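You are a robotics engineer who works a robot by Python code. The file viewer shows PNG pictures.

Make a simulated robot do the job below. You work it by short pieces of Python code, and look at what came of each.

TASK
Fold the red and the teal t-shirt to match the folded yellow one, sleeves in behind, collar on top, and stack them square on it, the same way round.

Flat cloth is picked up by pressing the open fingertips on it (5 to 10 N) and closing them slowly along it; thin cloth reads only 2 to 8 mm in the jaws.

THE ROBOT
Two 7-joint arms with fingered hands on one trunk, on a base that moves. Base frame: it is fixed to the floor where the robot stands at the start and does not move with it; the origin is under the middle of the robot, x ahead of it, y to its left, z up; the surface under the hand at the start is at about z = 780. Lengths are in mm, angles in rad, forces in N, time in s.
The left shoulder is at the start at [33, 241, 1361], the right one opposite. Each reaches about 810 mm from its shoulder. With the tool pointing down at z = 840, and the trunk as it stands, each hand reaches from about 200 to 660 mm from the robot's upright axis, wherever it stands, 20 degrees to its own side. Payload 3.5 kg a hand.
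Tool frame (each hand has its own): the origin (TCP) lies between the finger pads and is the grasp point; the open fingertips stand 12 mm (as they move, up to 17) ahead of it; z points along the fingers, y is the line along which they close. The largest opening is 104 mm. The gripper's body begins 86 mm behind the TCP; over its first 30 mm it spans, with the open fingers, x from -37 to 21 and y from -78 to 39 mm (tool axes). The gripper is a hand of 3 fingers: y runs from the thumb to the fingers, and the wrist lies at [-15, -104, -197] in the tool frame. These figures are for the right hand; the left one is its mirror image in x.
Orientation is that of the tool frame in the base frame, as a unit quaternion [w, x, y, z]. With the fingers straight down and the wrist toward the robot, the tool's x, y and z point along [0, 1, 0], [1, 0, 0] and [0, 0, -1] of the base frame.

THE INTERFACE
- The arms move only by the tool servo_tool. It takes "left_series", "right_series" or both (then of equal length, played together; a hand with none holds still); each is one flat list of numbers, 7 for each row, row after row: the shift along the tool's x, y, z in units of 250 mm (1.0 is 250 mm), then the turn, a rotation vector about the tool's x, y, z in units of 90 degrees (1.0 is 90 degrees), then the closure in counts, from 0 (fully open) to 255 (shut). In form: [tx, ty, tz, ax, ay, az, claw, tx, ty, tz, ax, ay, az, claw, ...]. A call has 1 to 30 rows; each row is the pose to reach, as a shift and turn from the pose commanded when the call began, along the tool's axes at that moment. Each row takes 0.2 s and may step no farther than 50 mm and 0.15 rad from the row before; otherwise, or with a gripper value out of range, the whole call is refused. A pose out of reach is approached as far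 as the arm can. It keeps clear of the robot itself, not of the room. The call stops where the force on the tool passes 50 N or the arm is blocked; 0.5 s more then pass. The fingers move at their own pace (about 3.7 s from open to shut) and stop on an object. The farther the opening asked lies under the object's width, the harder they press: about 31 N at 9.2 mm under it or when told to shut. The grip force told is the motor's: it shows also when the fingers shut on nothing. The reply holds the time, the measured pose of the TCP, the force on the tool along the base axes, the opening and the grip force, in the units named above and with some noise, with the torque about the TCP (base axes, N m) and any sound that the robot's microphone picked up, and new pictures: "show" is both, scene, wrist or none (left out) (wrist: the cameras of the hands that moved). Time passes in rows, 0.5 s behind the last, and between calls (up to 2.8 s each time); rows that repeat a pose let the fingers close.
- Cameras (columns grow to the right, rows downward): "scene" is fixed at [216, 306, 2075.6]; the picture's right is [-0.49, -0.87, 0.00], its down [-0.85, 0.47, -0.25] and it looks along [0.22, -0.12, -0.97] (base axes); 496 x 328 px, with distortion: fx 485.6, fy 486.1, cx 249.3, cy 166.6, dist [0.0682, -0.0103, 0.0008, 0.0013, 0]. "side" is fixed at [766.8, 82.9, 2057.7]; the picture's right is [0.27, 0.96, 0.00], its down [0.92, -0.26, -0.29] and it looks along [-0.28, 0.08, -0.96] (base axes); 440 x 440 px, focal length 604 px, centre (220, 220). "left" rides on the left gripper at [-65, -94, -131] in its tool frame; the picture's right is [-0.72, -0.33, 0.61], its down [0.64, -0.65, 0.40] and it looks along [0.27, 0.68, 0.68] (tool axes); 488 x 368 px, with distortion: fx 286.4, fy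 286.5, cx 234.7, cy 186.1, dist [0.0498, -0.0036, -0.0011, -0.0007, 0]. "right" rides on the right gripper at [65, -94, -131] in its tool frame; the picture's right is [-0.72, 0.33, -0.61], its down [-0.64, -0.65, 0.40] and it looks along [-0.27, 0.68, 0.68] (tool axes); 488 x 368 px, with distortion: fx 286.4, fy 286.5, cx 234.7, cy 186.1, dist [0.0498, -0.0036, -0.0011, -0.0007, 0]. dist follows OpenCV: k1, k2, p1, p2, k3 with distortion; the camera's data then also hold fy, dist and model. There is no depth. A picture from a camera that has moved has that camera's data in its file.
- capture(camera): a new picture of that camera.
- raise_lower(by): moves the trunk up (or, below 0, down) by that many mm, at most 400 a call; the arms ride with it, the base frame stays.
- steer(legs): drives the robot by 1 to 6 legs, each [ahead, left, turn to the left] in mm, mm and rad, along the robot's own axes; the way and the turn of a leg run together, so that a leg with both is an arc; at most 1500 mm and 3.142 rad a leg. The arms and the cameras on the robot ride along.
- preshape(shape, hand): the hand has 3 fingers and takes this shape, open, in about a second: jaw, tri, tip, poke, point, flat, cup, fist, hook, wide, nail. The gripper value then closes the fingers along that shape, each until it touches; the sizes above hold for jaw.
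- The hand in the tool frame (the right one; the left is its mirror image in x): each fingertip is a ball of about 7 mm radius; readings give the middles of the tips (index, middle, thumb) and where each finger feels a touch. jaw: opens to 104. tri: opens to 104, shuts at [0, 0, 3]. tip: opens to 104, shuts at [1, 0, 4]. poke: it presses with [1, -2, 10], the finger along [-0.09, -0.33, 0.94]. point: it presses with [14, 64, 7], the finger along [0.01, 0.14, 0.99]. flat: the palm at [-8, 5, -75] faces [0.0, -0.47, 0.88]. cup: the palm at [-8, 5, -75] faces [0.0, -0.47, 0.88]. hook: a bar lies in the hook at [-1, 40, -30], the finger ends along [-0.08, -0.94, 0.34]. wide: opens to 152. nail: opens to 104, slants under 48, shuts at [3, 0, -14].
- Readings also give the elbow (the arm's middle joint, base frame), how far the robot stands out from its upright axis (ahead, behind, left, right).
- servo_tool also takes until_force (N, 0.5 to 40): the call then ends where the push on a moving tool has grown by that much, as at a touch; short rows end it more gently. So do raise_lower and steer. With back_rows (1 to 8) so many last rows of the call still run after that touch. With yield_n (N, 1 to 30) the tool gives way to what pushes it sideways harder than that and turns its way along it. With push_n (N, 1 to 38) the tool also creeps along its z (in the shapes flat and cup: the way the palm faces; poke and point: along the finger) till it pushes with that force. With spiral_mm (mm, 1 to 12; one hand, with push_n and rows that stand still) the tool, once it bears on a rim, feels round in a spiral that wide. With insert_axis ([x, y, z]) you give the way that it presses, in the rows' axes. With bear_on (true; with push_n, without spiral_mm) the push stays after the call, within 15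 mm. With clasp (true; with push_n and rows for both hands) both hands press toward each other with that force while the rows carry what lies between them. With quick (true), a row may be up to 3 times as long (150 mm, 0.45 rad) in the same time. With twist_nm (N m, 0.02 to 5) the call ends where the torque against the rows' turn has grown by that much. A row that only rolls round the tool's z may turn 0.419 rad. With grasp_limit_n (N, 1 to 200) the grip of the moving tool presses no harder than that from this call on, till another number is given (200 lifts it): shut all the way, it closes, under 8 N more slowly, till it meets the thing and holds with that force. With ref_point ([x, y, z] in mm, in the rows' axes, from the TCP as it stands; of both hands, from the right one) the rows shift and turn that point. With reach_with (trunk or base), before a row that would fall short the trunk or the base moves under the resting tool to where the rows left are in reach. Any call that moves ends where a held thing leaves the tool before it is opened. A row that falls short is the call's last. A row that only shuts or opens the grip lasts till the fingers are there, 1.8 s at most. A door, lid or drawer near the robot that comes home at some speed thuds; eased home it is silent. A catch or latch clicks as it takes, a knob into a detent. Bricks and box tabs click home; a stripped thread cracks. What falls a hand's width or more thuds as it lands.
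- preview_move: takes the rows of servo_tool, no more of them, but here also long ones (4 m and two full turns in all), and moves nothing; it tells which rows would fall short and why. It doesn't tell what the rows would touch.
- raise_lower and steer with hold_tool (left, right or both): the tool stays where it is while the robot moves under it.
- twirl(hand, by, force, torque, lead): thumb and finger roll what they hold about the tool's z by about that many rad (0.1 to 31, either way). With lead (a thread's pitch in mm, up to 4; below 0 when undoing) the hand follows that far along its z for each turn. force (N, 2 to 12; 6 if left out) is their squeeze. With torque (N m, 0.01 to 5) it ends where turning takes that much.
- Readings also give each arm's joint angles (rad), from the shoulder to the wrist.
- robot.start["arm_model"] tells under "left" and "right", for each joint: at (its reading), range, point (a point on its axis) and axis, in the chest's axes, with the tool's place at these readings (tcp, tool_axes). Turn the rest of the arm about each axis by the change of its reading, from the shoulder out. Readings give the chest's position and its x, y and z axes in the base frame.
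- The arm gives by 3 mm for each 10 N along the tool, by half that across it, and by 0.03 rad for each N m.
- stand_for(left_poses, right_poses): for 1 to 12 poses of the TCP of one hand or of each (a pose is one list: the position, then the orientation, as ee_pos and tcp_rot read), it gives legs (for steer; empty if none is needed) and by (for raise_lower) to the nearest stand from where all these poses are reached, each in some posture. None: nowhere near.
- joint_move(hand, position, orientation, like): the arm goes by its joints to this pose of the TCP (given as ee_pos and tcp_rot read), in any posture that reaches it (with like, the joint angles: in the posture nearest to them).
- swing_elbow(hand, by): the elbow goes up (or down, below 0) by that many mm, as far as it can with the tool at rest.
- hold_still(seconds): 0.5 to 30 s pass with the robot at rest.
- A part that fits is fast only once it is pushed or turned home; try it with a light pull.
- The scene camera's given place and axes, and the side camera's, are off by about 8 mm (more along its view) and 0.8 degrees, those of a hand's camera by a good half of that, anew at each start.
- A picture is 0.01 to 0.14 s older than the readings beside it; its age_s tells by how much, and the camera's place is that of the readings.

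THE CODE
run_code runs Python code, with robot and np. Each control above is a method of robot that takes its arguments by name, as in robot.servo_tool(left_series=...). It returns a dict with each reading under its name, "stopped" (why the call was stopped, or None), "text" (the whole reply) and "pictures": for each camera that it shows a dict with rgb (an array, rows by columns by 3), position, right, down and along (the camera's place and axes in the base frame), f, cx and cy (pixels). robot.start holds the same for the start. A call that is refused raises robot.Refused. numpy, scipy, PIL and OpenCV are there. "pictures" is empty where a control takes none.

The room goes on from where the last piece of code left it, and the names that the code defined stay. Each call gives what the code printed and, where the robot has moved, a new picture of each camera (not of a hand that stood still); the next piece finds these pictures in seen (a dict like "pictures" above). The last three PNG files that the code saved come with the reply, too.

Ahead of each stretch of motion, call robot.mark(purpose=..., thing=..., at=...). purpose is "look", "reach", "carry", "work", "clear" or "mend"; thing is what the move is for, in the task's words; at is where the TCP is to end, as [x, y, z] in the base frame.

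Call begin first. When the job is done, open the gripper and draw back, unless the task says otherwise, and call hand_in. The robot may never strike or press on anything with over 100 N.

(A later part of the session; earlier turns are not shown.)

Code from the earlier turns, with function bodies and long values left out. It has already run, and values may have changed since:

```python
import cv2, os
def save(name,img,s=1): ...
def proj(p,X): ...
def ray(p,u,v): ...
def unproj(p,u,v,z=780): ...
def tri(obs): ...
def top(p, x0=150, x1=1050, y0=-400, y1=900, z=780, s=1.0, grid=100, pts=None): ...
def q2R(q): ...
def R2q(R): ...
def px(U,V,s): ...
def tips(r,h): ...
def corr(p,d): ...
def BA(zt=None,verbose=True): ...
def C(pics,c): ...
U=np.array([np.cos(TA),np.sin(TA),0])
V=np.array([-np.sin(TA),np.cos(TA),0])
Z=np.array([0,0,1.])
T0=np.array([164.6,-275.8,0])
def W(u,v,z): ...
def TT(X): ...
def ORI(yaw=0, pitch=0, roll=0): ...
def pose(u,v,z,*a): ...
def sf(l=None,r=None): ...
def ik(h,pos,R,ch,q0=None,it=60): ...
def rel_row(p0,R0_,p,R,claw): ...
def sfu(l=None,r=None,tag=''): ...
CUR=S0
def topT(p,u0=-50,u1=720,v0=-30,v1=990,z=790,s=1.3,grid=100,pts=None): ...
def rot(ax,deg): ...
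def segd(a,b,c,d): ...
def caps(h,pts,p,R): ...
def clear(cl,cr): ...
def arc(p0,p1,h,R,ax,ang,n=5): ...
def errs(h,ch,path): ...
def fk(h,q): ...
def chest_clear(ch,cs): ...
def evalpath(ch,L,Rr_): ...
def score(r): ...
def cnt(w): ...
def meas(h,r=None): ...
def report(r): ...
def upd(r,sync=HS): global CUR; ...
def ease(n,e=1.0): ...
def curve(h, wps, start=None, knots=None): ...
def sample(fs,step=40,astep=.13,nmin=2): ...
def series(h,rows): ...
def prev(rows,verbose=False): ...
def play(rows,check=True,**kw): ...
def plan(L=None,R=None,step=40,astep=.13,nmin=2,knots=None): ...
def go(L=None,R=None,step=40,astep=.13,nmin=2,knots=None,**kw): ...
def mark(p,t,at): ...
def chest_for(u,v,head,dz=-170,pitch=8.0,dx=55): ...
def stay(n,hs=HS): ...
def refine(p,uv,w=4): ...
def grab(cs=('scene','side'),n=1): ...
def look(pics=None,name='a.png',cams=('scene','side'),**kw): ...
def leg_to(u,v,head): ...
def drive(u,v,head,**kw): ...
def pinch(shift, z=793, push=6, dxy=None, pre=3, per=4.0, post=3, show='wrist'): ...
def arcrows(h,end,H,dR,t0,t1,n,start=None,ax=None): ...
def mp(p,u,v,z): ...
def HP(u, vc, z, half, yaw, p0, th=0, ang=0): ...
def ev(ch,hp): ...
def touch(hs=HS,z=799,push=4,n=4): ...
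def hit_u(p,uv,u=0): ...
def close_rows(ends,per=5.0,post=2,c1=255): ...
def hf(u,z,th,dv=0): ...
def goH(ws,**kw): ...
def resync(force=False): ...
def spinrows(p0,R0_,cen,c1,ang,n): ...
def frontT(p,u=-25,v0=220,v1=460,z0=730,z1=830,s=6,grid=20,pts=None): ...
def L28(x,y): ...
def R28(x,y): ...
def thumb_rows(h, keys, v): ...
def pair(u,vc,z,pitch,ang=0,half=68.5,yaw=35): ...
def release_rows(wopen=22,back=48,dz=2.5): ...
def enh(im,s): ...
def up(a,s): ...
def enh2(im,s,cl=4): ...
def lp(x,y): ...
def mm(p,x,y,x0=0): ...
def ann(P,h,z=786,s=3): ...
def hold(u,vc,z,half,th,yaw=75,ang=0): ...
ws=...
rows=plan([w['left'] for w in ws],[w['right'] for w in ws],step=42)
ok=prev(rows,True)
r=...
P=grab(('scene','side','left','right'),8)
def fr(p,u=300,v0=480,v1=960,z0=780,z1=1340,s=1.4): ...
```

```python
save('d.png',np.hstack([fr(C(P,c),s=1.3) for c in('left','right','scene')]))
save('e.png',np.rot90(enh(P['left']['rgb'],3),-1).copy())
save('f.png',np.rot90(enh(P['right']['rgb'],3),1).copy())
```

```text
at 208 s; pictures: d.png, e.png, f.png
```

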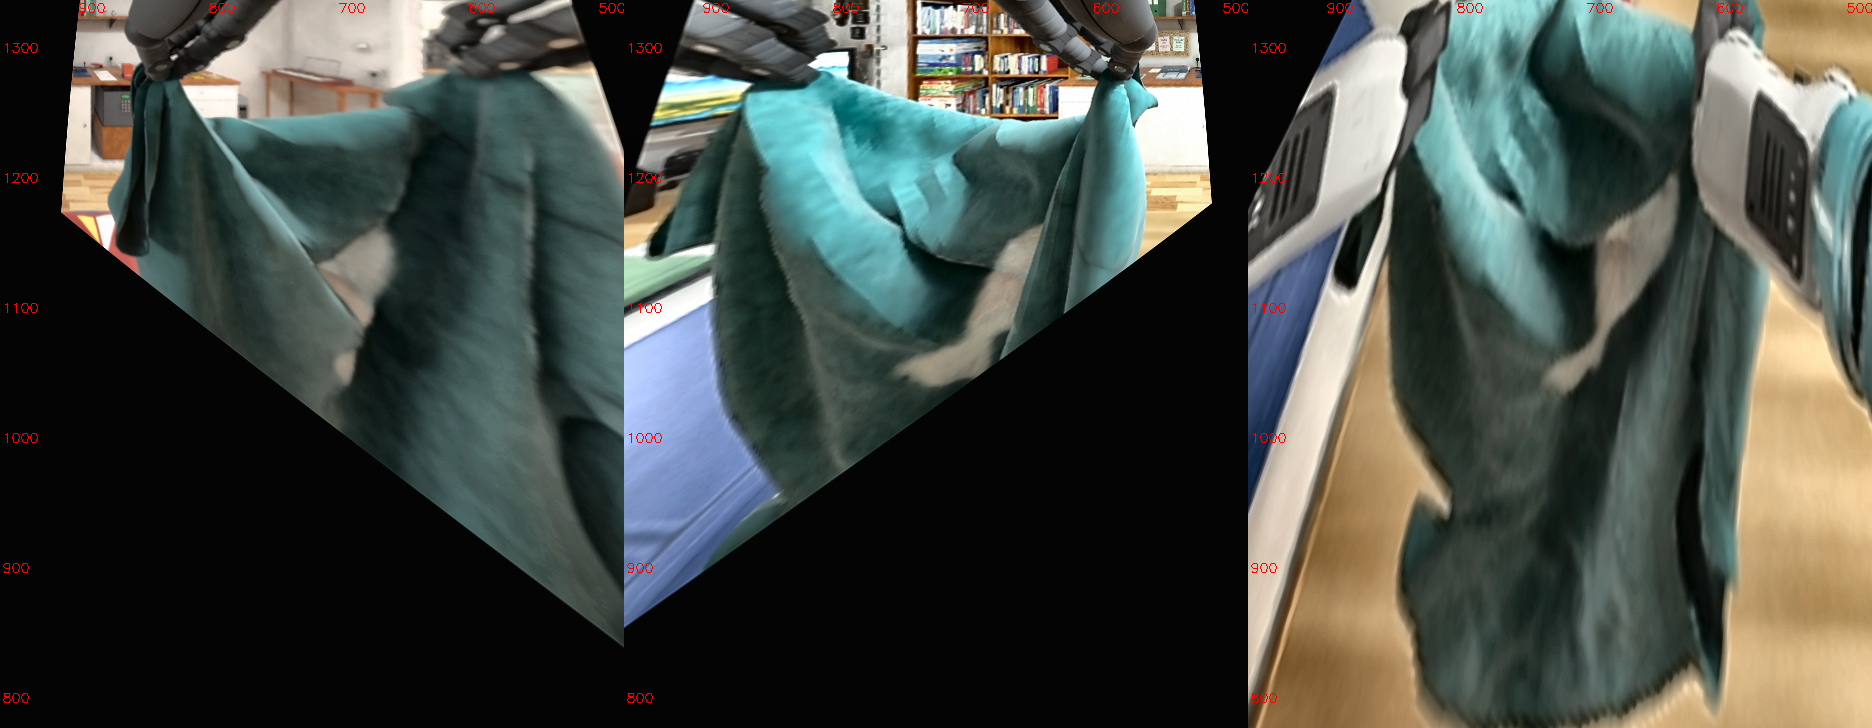

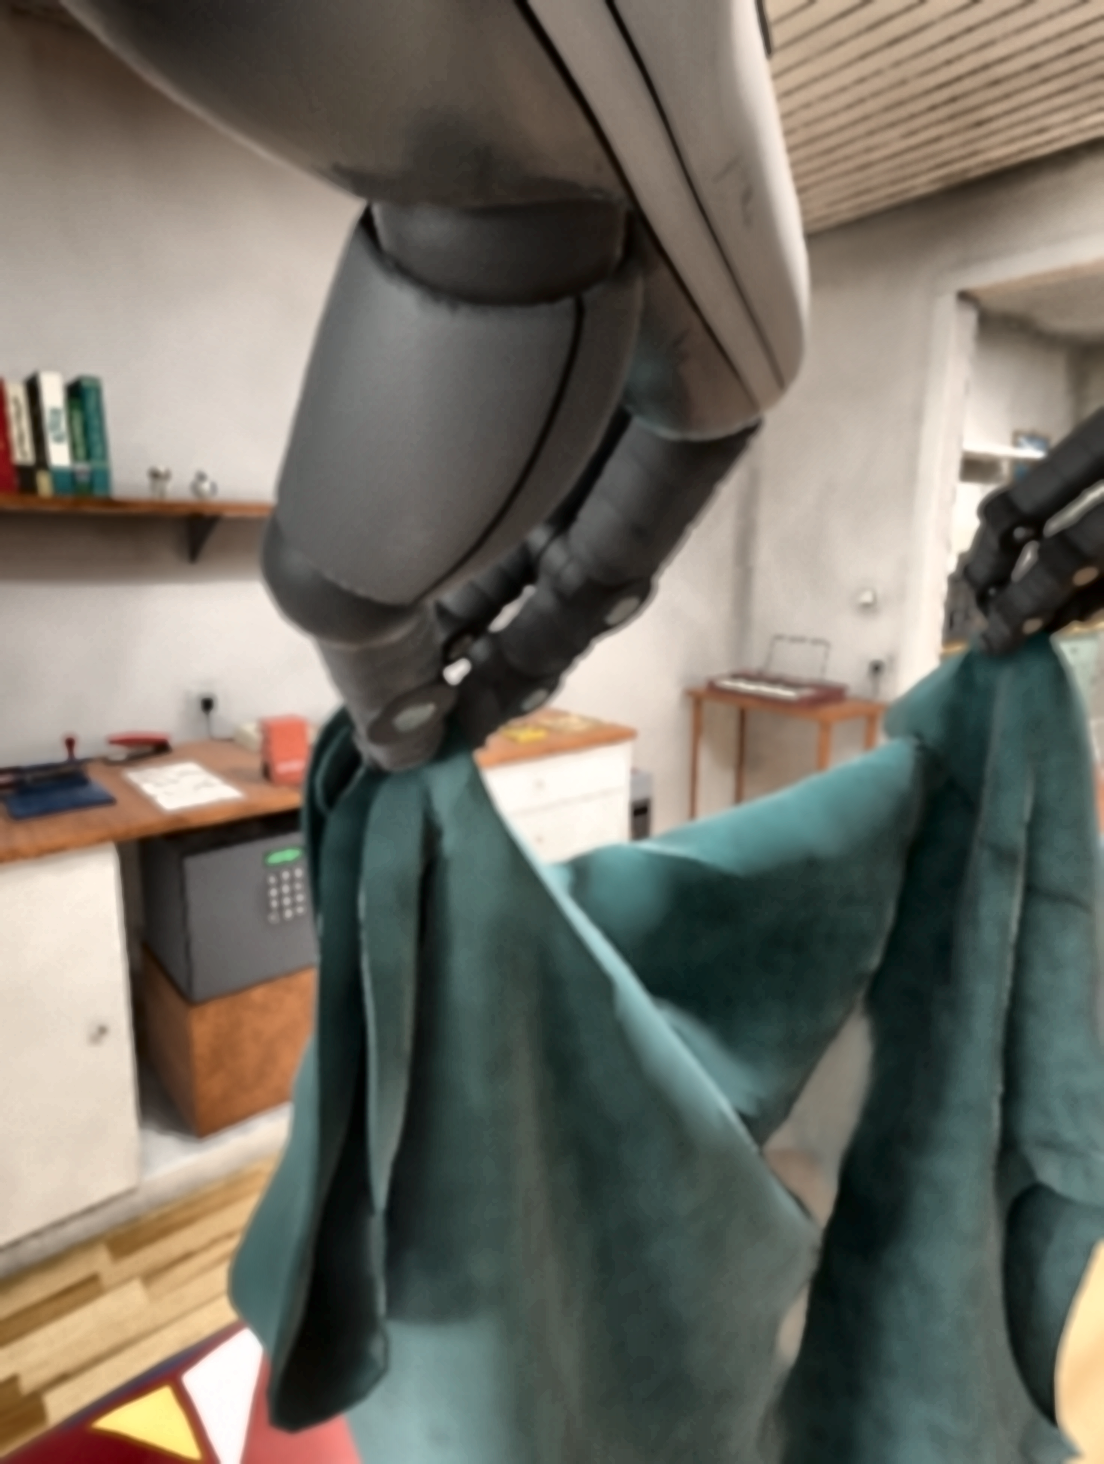

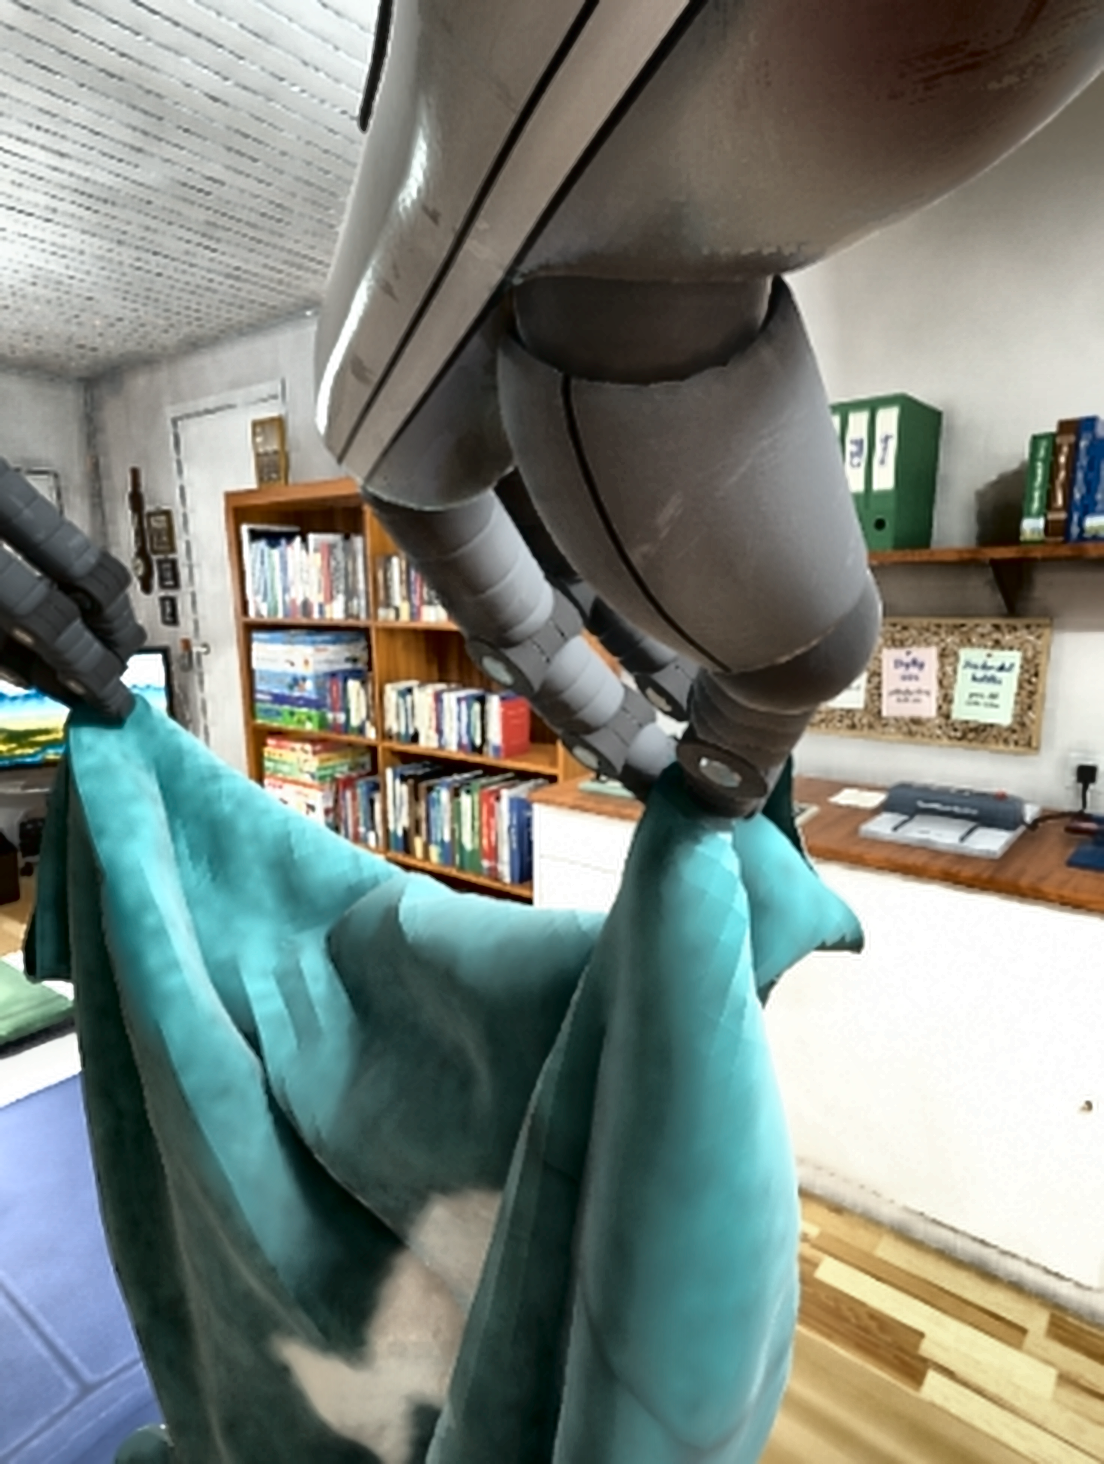

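```python
Lc,Rc,Sc,Sd=[C(P,c) for c in('left','right','scene','side')]
def le(x,y): a=px(y,1104-1-x,3); return (Lc,a[0],a[1])
def ri(x,y): a=px(1464-1-y,x,3); return (Rc,a[0],a[1])
def sc(x,y): a=px(x,y,7); return (Sc,20+a[0],55+a[1])
def sd(x,y): a=px(x,y,7); return (Sd,250+a[0],190+a[1])
for nm,o in [('flap bottom',[le(275,1425),ri(25,975),sc(180,745)]),('flap bottom2',[le(382,1375),sc(258,740)]),('print top',[le(860,1005),ri(470,1190),sc(1035,398)]),('print tip',[ri(275,1345),sc(808,662)]),
  ('opening top',[le(1030,1185),sc(1195,605)]),('opening end',[le(1075,1455),sc(1230,735)]),('opening end b',[le(1075,1455),sc(1285,745)]),('notch R',[le(918,738),sd(420,385)]),('cuff corner',[ri(862,945),sd(275,548),sc(1165,92)]),('cuff corner b',[ri(862,945),sd(195,450),sc(1232,165)]),('kink',[ri(330,935),sc(530,385),sd(1090,560)]),('notch low',[ri(165,1430),sc(665,805)])]:
    X,e=tri(o); print(nm,TT(X).round(),e)
def hp_(im,s,sig=5):
    g=im.astype(float).sum(2); g=np.log(g+30); g=cv2.resize(g,None,fx=s,fy=s,interpolation=cv2.INTER_CUBIC); g=g-0.9*cv2.GaussianBlur(g,(0,0),s*sig)
    m=np.median(g); return np.dstack([np.clip((g-m)*500+128,0,255).astype(np.uint8)]*3)
P=grab(('scene','side','left','right'),24)
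save('g.png',hp_(P['scene']['rgb'][55:200,20:230],7))
save('h.png',np.hstack([np.rot90(hp_(P['left']['rgb'][:300,200:],3),-1),np.rot90(hp_(P['right']['rgb'][:300,:288],3),1)]))
```

```text
flap bottom [ 282.  878. 1171.] [array([5.4, 4.2]), array([3.1, 2.5]), array([2. , 1.2])]
flap bottom2 [ 278.  859. 1175.] [array([-1.7,  1.9]), array([0.6, 0.5])]
print top [ 311.  645. 1158.] [array([-3.5, -1.5]), array([-0.8, 13.4]), array([-4.,  5.])]
print tip [ 288.  727. 1079.] [array([0.9, 1.1]), array([0. , 0.5])]
opening top [ 265.  609. 1094.] [array([-1. ,  1.3]), array([0.2, 0.6])]
opening end [ 245.  613. 1008.] [array([-4.3,  4.2]), array([0.5, 1.7])]
opening end b [246. 597. 990.] [array([-0.1,  0.1]), array([0., 0.])]
notch R [ 321.  607. 1247.] [array([0. , 1.1]), array([-0.5, -0.6])]
cuff corner [ 354.  572. 1238.] [array([ 5.3, -6.6]), array([-2.1,  3.1]), array([1.4, 1.8])]
cuff corner b [ 331.  561. 1245.] [array([-0.1, -2.7]), array([-0. ,  0.1]), array([ 0.7, -0.5])]
kink [ 351.  762. 1187.] [array([-1.8,  7.2]), array([1., 0.]), array([ 4.9, -4.4])]
notch low [ 280.  792. 1011.] [array([0.6, 0.6]), array([0.1, 0.3])]
at 208 s; pictures: g.png, h.png
```

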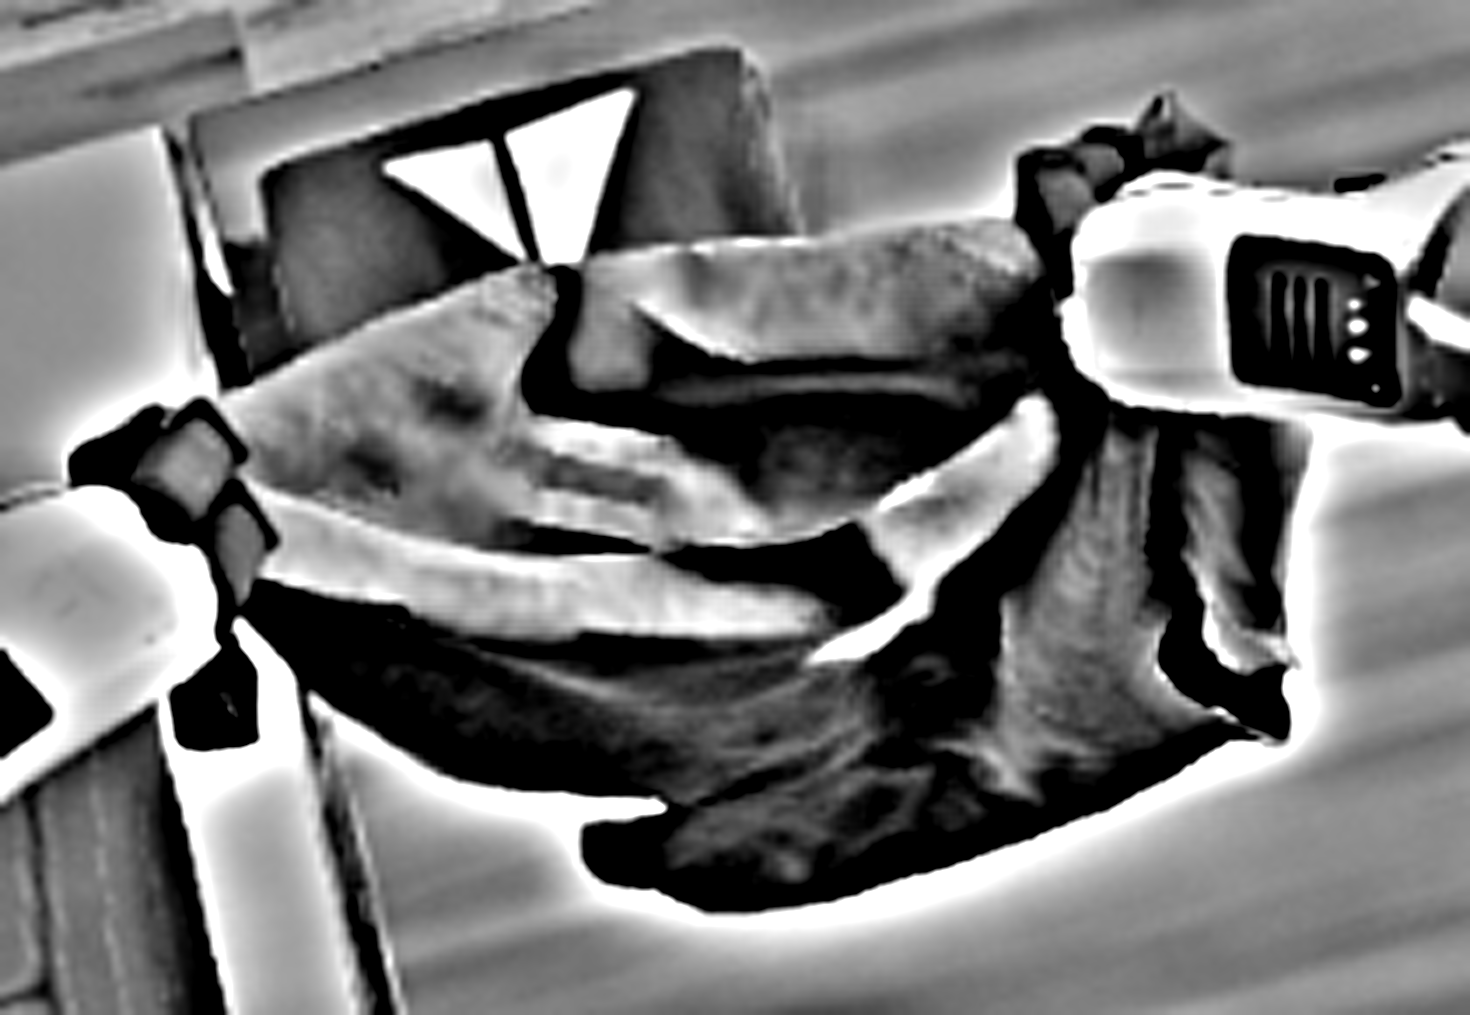

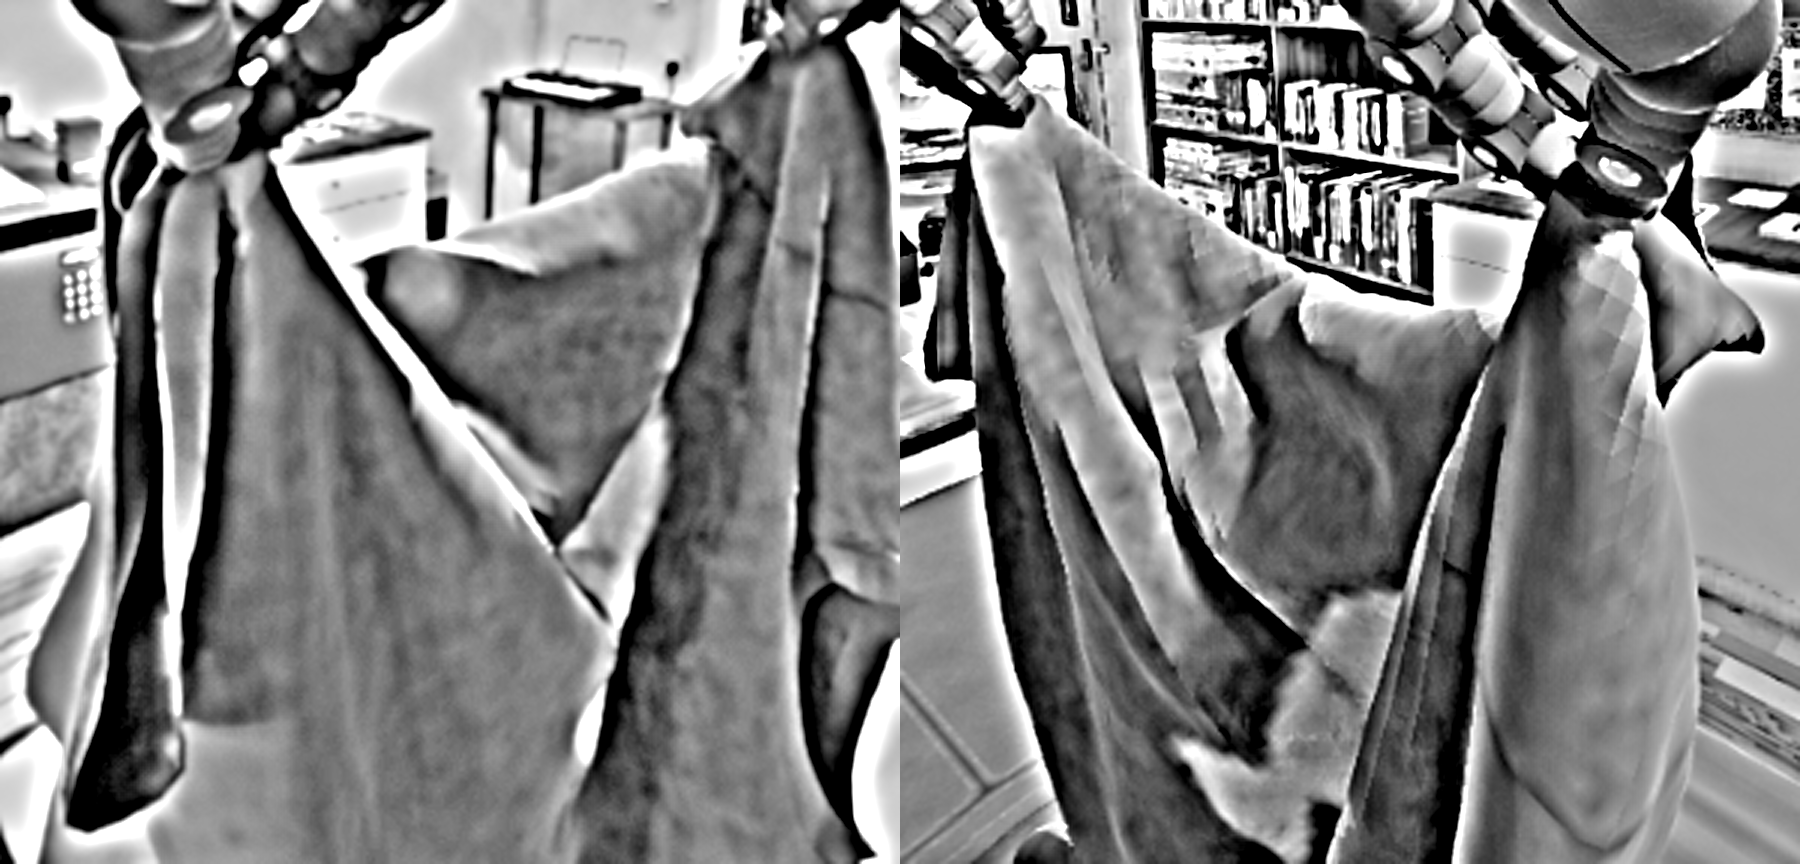

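```python
mark('carry','teal t-shirt to the free part of the table',W(300,500,1290))
r=drive(-172,372,0)
P=grab(('scene','side','left','right'),6)
save('a.png',np.hstack([enh(P['scene']['rgb'],2),enh(P['side']['rgb'][60:388],2)]))
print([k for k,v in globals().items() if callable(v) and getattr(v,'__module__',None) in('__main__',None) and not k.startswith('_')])
```

```text
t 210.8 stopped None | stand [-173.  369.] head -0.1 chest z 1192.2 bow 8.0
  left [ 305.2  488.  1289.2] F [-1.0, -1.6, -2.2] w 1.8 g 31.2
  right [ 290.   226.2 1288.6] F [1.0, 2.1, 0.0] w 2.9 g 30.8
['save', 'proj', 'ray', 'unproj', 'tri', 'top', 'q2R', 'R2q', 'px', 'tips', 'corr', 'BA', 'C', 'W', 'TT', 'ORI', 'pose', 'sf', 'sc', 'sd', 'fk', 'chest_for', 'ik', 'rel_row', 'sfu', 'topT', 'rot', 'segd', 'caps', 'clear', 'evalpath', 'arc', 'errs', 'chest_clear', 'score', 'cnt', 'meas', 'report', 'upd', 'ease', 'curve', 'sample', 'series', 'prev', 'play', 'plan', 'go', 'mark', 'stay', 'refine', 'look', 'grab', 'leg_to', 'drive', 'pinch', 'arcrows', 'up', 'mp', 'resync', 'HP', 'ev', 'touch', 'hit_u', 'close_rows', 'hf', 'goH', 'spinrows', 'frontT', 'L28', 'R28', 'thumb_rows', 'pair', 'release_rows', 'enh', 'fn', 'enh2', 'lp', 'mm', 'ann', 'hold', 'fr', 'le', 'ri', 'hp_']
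at 211 s; pictures: scene, right, left, side, a.png
```

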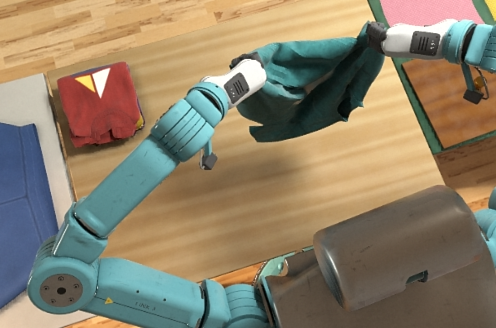

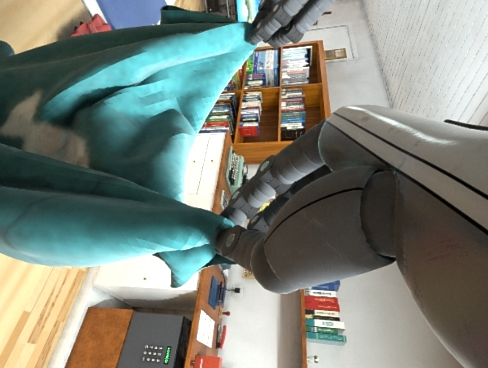

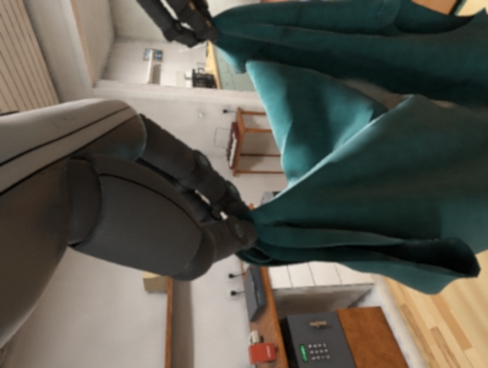

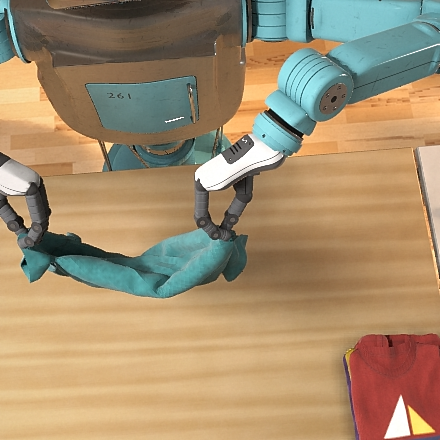

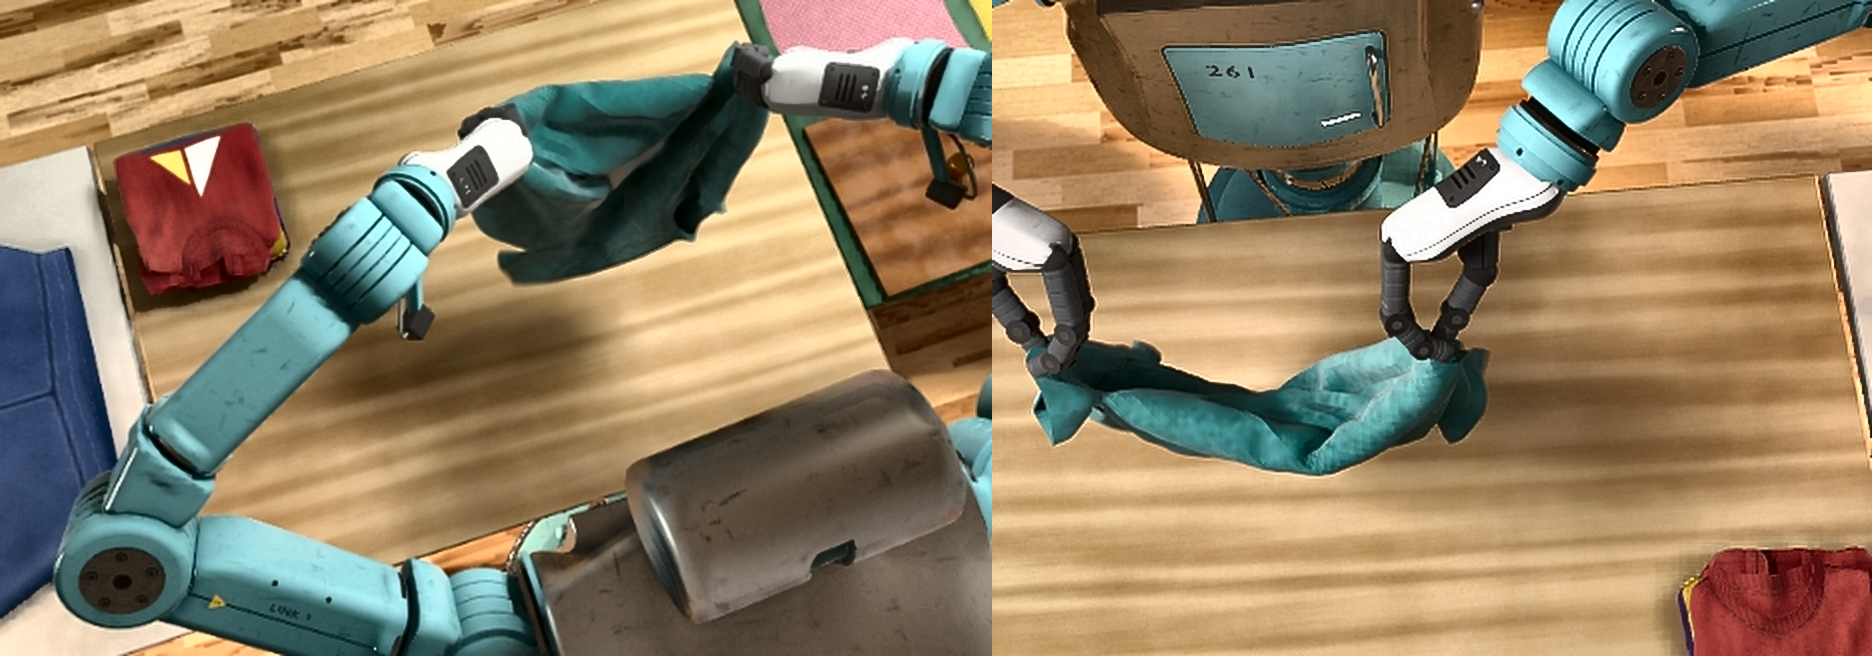

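```python
import copy
x1,y1,h1=CUR['robot x, y, heading']; x0,y0,h0=128.3,442.1,-0.135
Rd=rot(Z,np.degrees(h1-h0))
def moved(p):
    q=dict(p); q['position']=Rd@(p['position']-np.array([x0,y0,0]))+np.array([x1,y1,0])
    for k in('right','down','along'): q[k]=Rd@p[k]
    return q
S0=moved(Sc); S1=C(P,'scene')
save('a.png',enh(P['scene']['rgb'][15:160,215:400],7))
def s0(x,y): a=px(x,y,7); return (S0,20+a[0],55+a[1])
def s1(x,y): a=px(x,y,2); return (S1,*a)
for nm,o in [('lobe',[s0(582,822),s1(499,253)]),('notch',[s0(665,805),s1(523,251)]),('bottom',[s0(710,910),s1(516,282)]),('neck low',[s0(1285,742),s1(694,239)]),('neck up',[s0(1303,665),s1(722,211)])]:
    X,e=tri(o); print(nm,TT(X).round(),e)
```

```text
lobe [295. 469. 985.] [array([-0.2, -0.6]), array([0.1, 0.5])]
notch [289. 442. 988.] [array([-0. , -0.1]), array([0. , 0.1])]
bottom [276. 452. 908.] [array([-0.3, -1. ]), array([0.3, 1. ])]
neck low [241. 244. 986.] [array([-0.4, -1. ]), array([0.3, 1. ])]
neck up [ 238.  231. 1073.] [array([-0.4, -1.2]), array([0.3, 1.2])]
at 211 s; pictures: a.png
```

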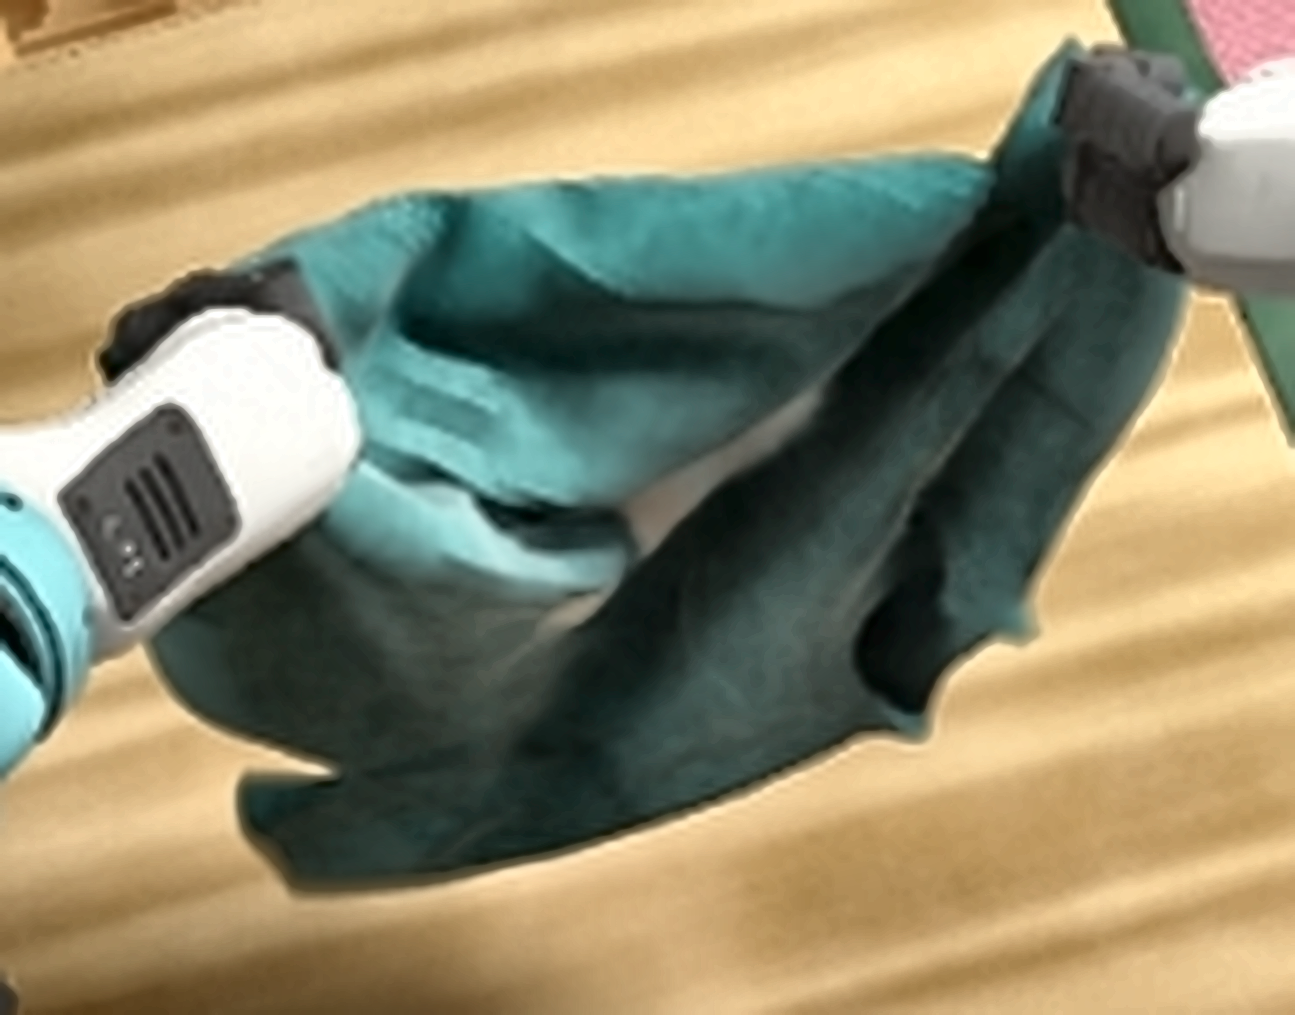

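```python
print(np.round(CUR['left_joint angles'],2),np.round(CUR['right_joint angles'],2))
def HL(u,v,z,th,yaw): return (W(u,v,z),rot(V,-th)@ORI(yaw,2))
Lw=[HL(312,486,1170,40,-75),HL(400,484,1050,36,-72),HL(500,478,930,34,-66),HL(560,470,850,34,-60)]
Rw=[HL(300,226,1170,38,72),HL(385,226,1060,32,62),HL(455,232,985,28,52),HL(490,240,950,26,45)]
rows=plan(Lw,Rw,step=40); print(len(rows['left'])); prev(rows,True)
# reach of the later sleeve grasp
r2={'left':[rows['left'][i] for i in range(0,len(rows['left']),2)]+[rows['left'][-1]]}
f=curve('left',[(W(480,480,900),rot(V,-20)@ORI(-40,2)),(W(300,450,860),ORI(0,0)),(W(280,445,800),ORI(10,0))],start=rows['left'][-1])
r2['left']+=[f(s) for s in np.linspace(.1,1,12)]
prev(r2,True)
```

```text
[ 2.45  0.94 -1.61  2.   -1.33  0.86  2.76] [ 2.    0.93 -1.01  2.09  1.56 -1.23 -0.22]
17
PREVIEW every row is in reach
left fingertips at the last pose, as now bent (base frame): [[801.0, 68.0, 847.0], [810.0, 85.0, 855.0], [799.0, 82.0, 847.0]]
right fingertips at the last pose, as now bent (base frame): [[698.0, -119.0, 949.0], [699.0, -138.0, 954.0], [689.0, -130.0, 949.0]]
PREVIEW left hand would fall short: row 16, 17, 18, 19, 20, 21, 22 (row 16: joint 5, 7 at its end (1 is at the shoulder); short by 22.0 mm and 0.087 rad; another posture of the arm reaches the last pose; with reach_with the robot looks for a place from which the rows are in reach)
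left fingertips at the last pose, as now bent (base frame): [[533.0, 102.0, 796.0], [522.0, 119.0, 800.0], [520.0, 105.0, 799.0]]
at 213 s; pictures: scene, side
```

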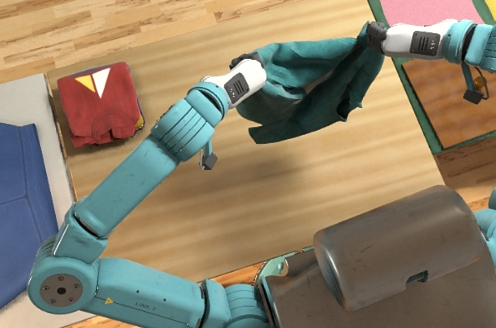

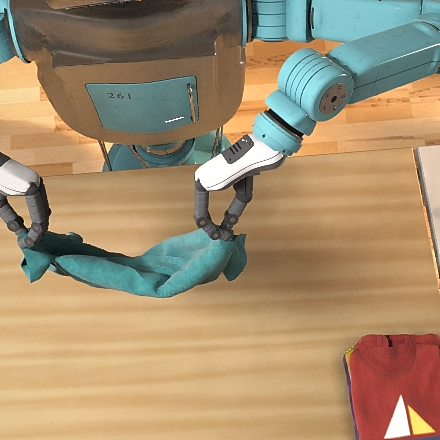

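```python
mark('work','teal t-shirt, lay out its free sleeve',Lw[-1][0])
r=play(rows,check=False)
mark('clear','teal t-shirt hem',W(545,490,930))
r=go(L=[(W(560,472,852),None,cnt(20)),(W(558,480,875),None,cnt(36)),(W(535,500,950),rot(V,-25)@ORI(-52,2),cnt(40))],knots=[0,.3,.6,1],nmin=8,show='wrist')
P=look(grab(('scene','side','left','right'),4),u0=100,u1=690,v0=100,v1=700,z=785,s=1.6,grid=50)
```

```text
t 217.0 stopped None | stand [-173.  369.] head -0.1 chest z 1192.1 bow 8.0
  left [559.9 469.2 850.3] F [-0.8, -1.2, -1.5] w 1.4 g 31.2
  right [490.2 239.7 950. ] F [1.1, 1.7, -0.4] w 2.9 g 31.4
   > t: 217.0
   > left_ee_pos: [801.9, 81.3, 850.3]
   > left_tcp_rot: [0.119, 0.94, 0.156, 0.278]
   > left_wrist_force: [-0.8, -1.2, -1.5]
   > left_ft_torque: [-0.01, -0.18, 0.19]
   > left_width: 1.4
   > left_grasp_force: 31.2
   > left_shape: jaw
   > left_fingertips: [[-6.5, 11.2, 3.7], [10.6, -0.4, -0.6], [-3.4, -1.7, 1.1]]
   > left_joint angles: [1.234, 0.281, -1.269, 0.752, -1.379, 0.326, 1.866]
   > left_elbow: [449.0, 349.0, 1061.0]
   > right_ee_pos: [690.8, -131.3, 950.0]
   > right_tcp_rot: [0.222, 0.452, 0.86, 0.081]
   > right_wrist_force: [1.1, 1.7, -0.4]
   > right_ft_torque: [-0.15, 0.11, -0.06]
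   > right_width: 2.9
   > right_grasp_force: 31.4
   > right_shape: jaw
   > right_fingertips: [[6.2, 11.8, 4.1], [-10.7, 1.9, 1.8], [2.8, -0.3, -0.5]]
   > right_joint angles: [1.29, 0.648, -1.248, 1.515, 0.84, -0.621, 0.098]
   > right_elbow: [288.0, -331.0, 1093.0]
   > left joints allow a turn about the tool's z of: [0.349, 0.0]
   > right joints allow a turn about the tool's z of: [2.967, -1.571]
   > trunk travel left (down, up): [-286.0, 468.0]
   > robot x, y, heading: [63.3, 118.4, -0.189]
   > stands out: [760.0, 240.0, 370.0, 480.0]
   > chest position: [110.0, 111.2, 1192.1]
   > chest axes: [[0.9727, -0.1862, -0.1387], [0.188, 0.9822, 0.0], [0.1362, -0.0261, 0.9903]]
t 219.6 stopped None | stand [-173.  369.] head -0.1 chest z 1192.1 bow 8.0
  left [535.  499.7 950.6] F [-0.9, -1.4, -1.8] w 39.6 g 0.0
  right [490.1 239.8 950.1] F [0.9, 1.9, -0.3] w 2.9 g 30.6
   > t: 219.6
   > left_ee_pos: [783.1, 115.9, 950.6]
   > left_tcp_rot: [0.105, 0.947, 0.225, 0.202]
   > left_wrist_force: [-0.9, -1.4, -1.8]
   > left_ft_torque: [0.0, -0.21, 0.2]
   > left_width: 39.6
   > left_grasp_force: 0.0
   > left_shape: jaw
   > left_fingertips: [[-5.1, 27.1, 4.6], [10.9, 27.4, 3.3], [-0.1, -28.1, 2.8]]
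   > left_joint angles: [1.518, 0.538, -1.531, 1.173, -1.721, 0.454, 2.756]
   > left_elbow: [463.0, 420.0, 1138.0]
   > right_ee_pos: [690.7, -131.2, 950.1]
   > right_tcp_rot: [0.223, 0.452, 0.86, 0.081]
   > right_wrist_force: [0.9, 1.9, -0.3]
   > right_ft_torque: [-0.18, 0.08, -0.09]
   > right_width: 2.9
   > right_grasp_force: 30.6
   > right_shape: jaw
   > right_fingertips: [[6.2, 11.8, 4.1], [-10.7, 1.9, 1.8], [2.8, -0.3, -0.5]]
   > right_joint angles: [1.29, 0.648, -1.246, 1.517, 0.836, -0.623, 0.101]
   > right_elbow: [288.0, -331.0, 1093.0]
   > left joints allow a turn about the tool's z of: [0.0, 0.0]
   > trunk travel left (down, up): [-286.0, 468.0]
   > robot x, y, heading: [63.3, 118.4, -0.189]
   > stands out: [750.0, 240.0, 440.0, 480.0]
   > chest position: [109.9, 111.2, 1192.1]
   > chest axes: [[0.9727, -0.1862, -0.1387], [0.188, 0.9822, 0.0], [0.1363, -0.0261, 0.9903]]
at 220 s; pictures: scene, right, left, side, a.png
```

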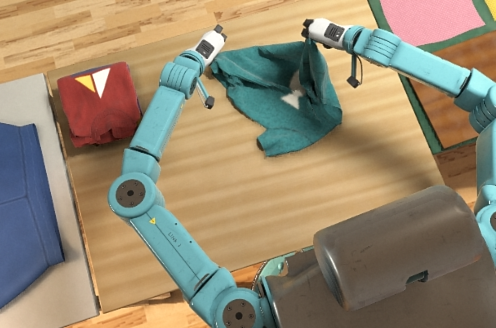

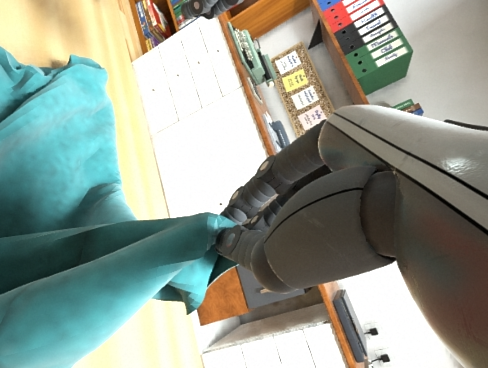

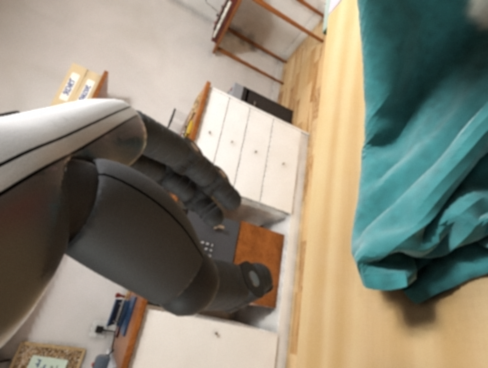

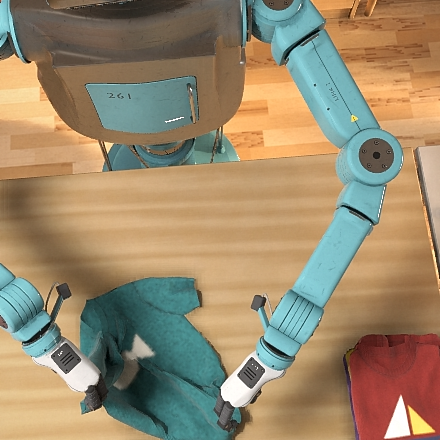

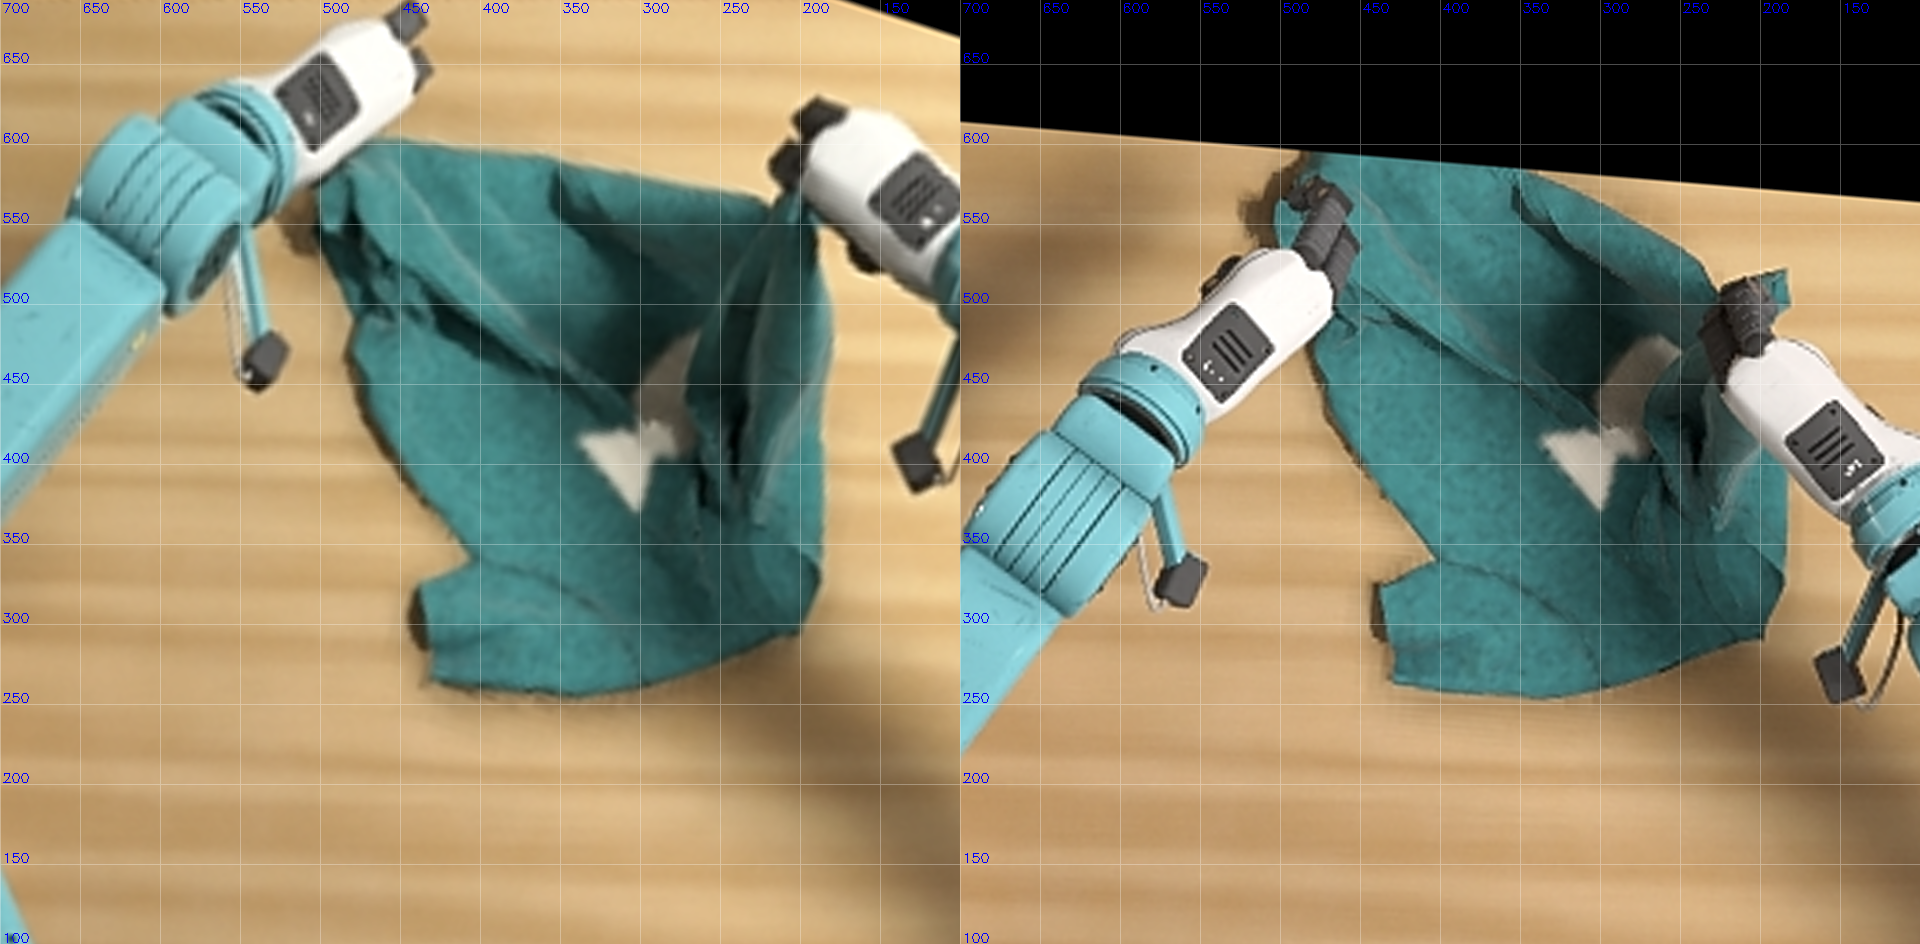

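```python
ch=chest_for(-173,369,0)
q,e,a=ik('left',W(272,310,870),ORI(10,2),ch,None,200); print(q.round(2),e,[TT(x).round() for x in a[[3,5]]])
q2,e,a=ik('left',W(272,310,870),ORI(10,2),ch,[1.0,.6,-1.2,1.6,.9,-.7,0],200); print(q2.round(2),e,[TT(x).round() for x in a[[3,5]]])
look(P,u0=220,u1=440,v0=160,v1=470,z=785,s=3,grid=20)
```

```text
[ 0.74 -0.12 -1.09  1.74 -0.18 -1.9   1.18] 0.05811909577127282 [array([ 79., 549., 951.]), array([ 160.,  306., 1063.])]
[ 0.77 -0.1  -1.12  1.74 -0.14 -1.91  1.22] 0.0066110545148065115 [array([ 88., 554., 956.]), array([ 160.,  306., 1063.])]
at 220 s; pictures: a.png
```

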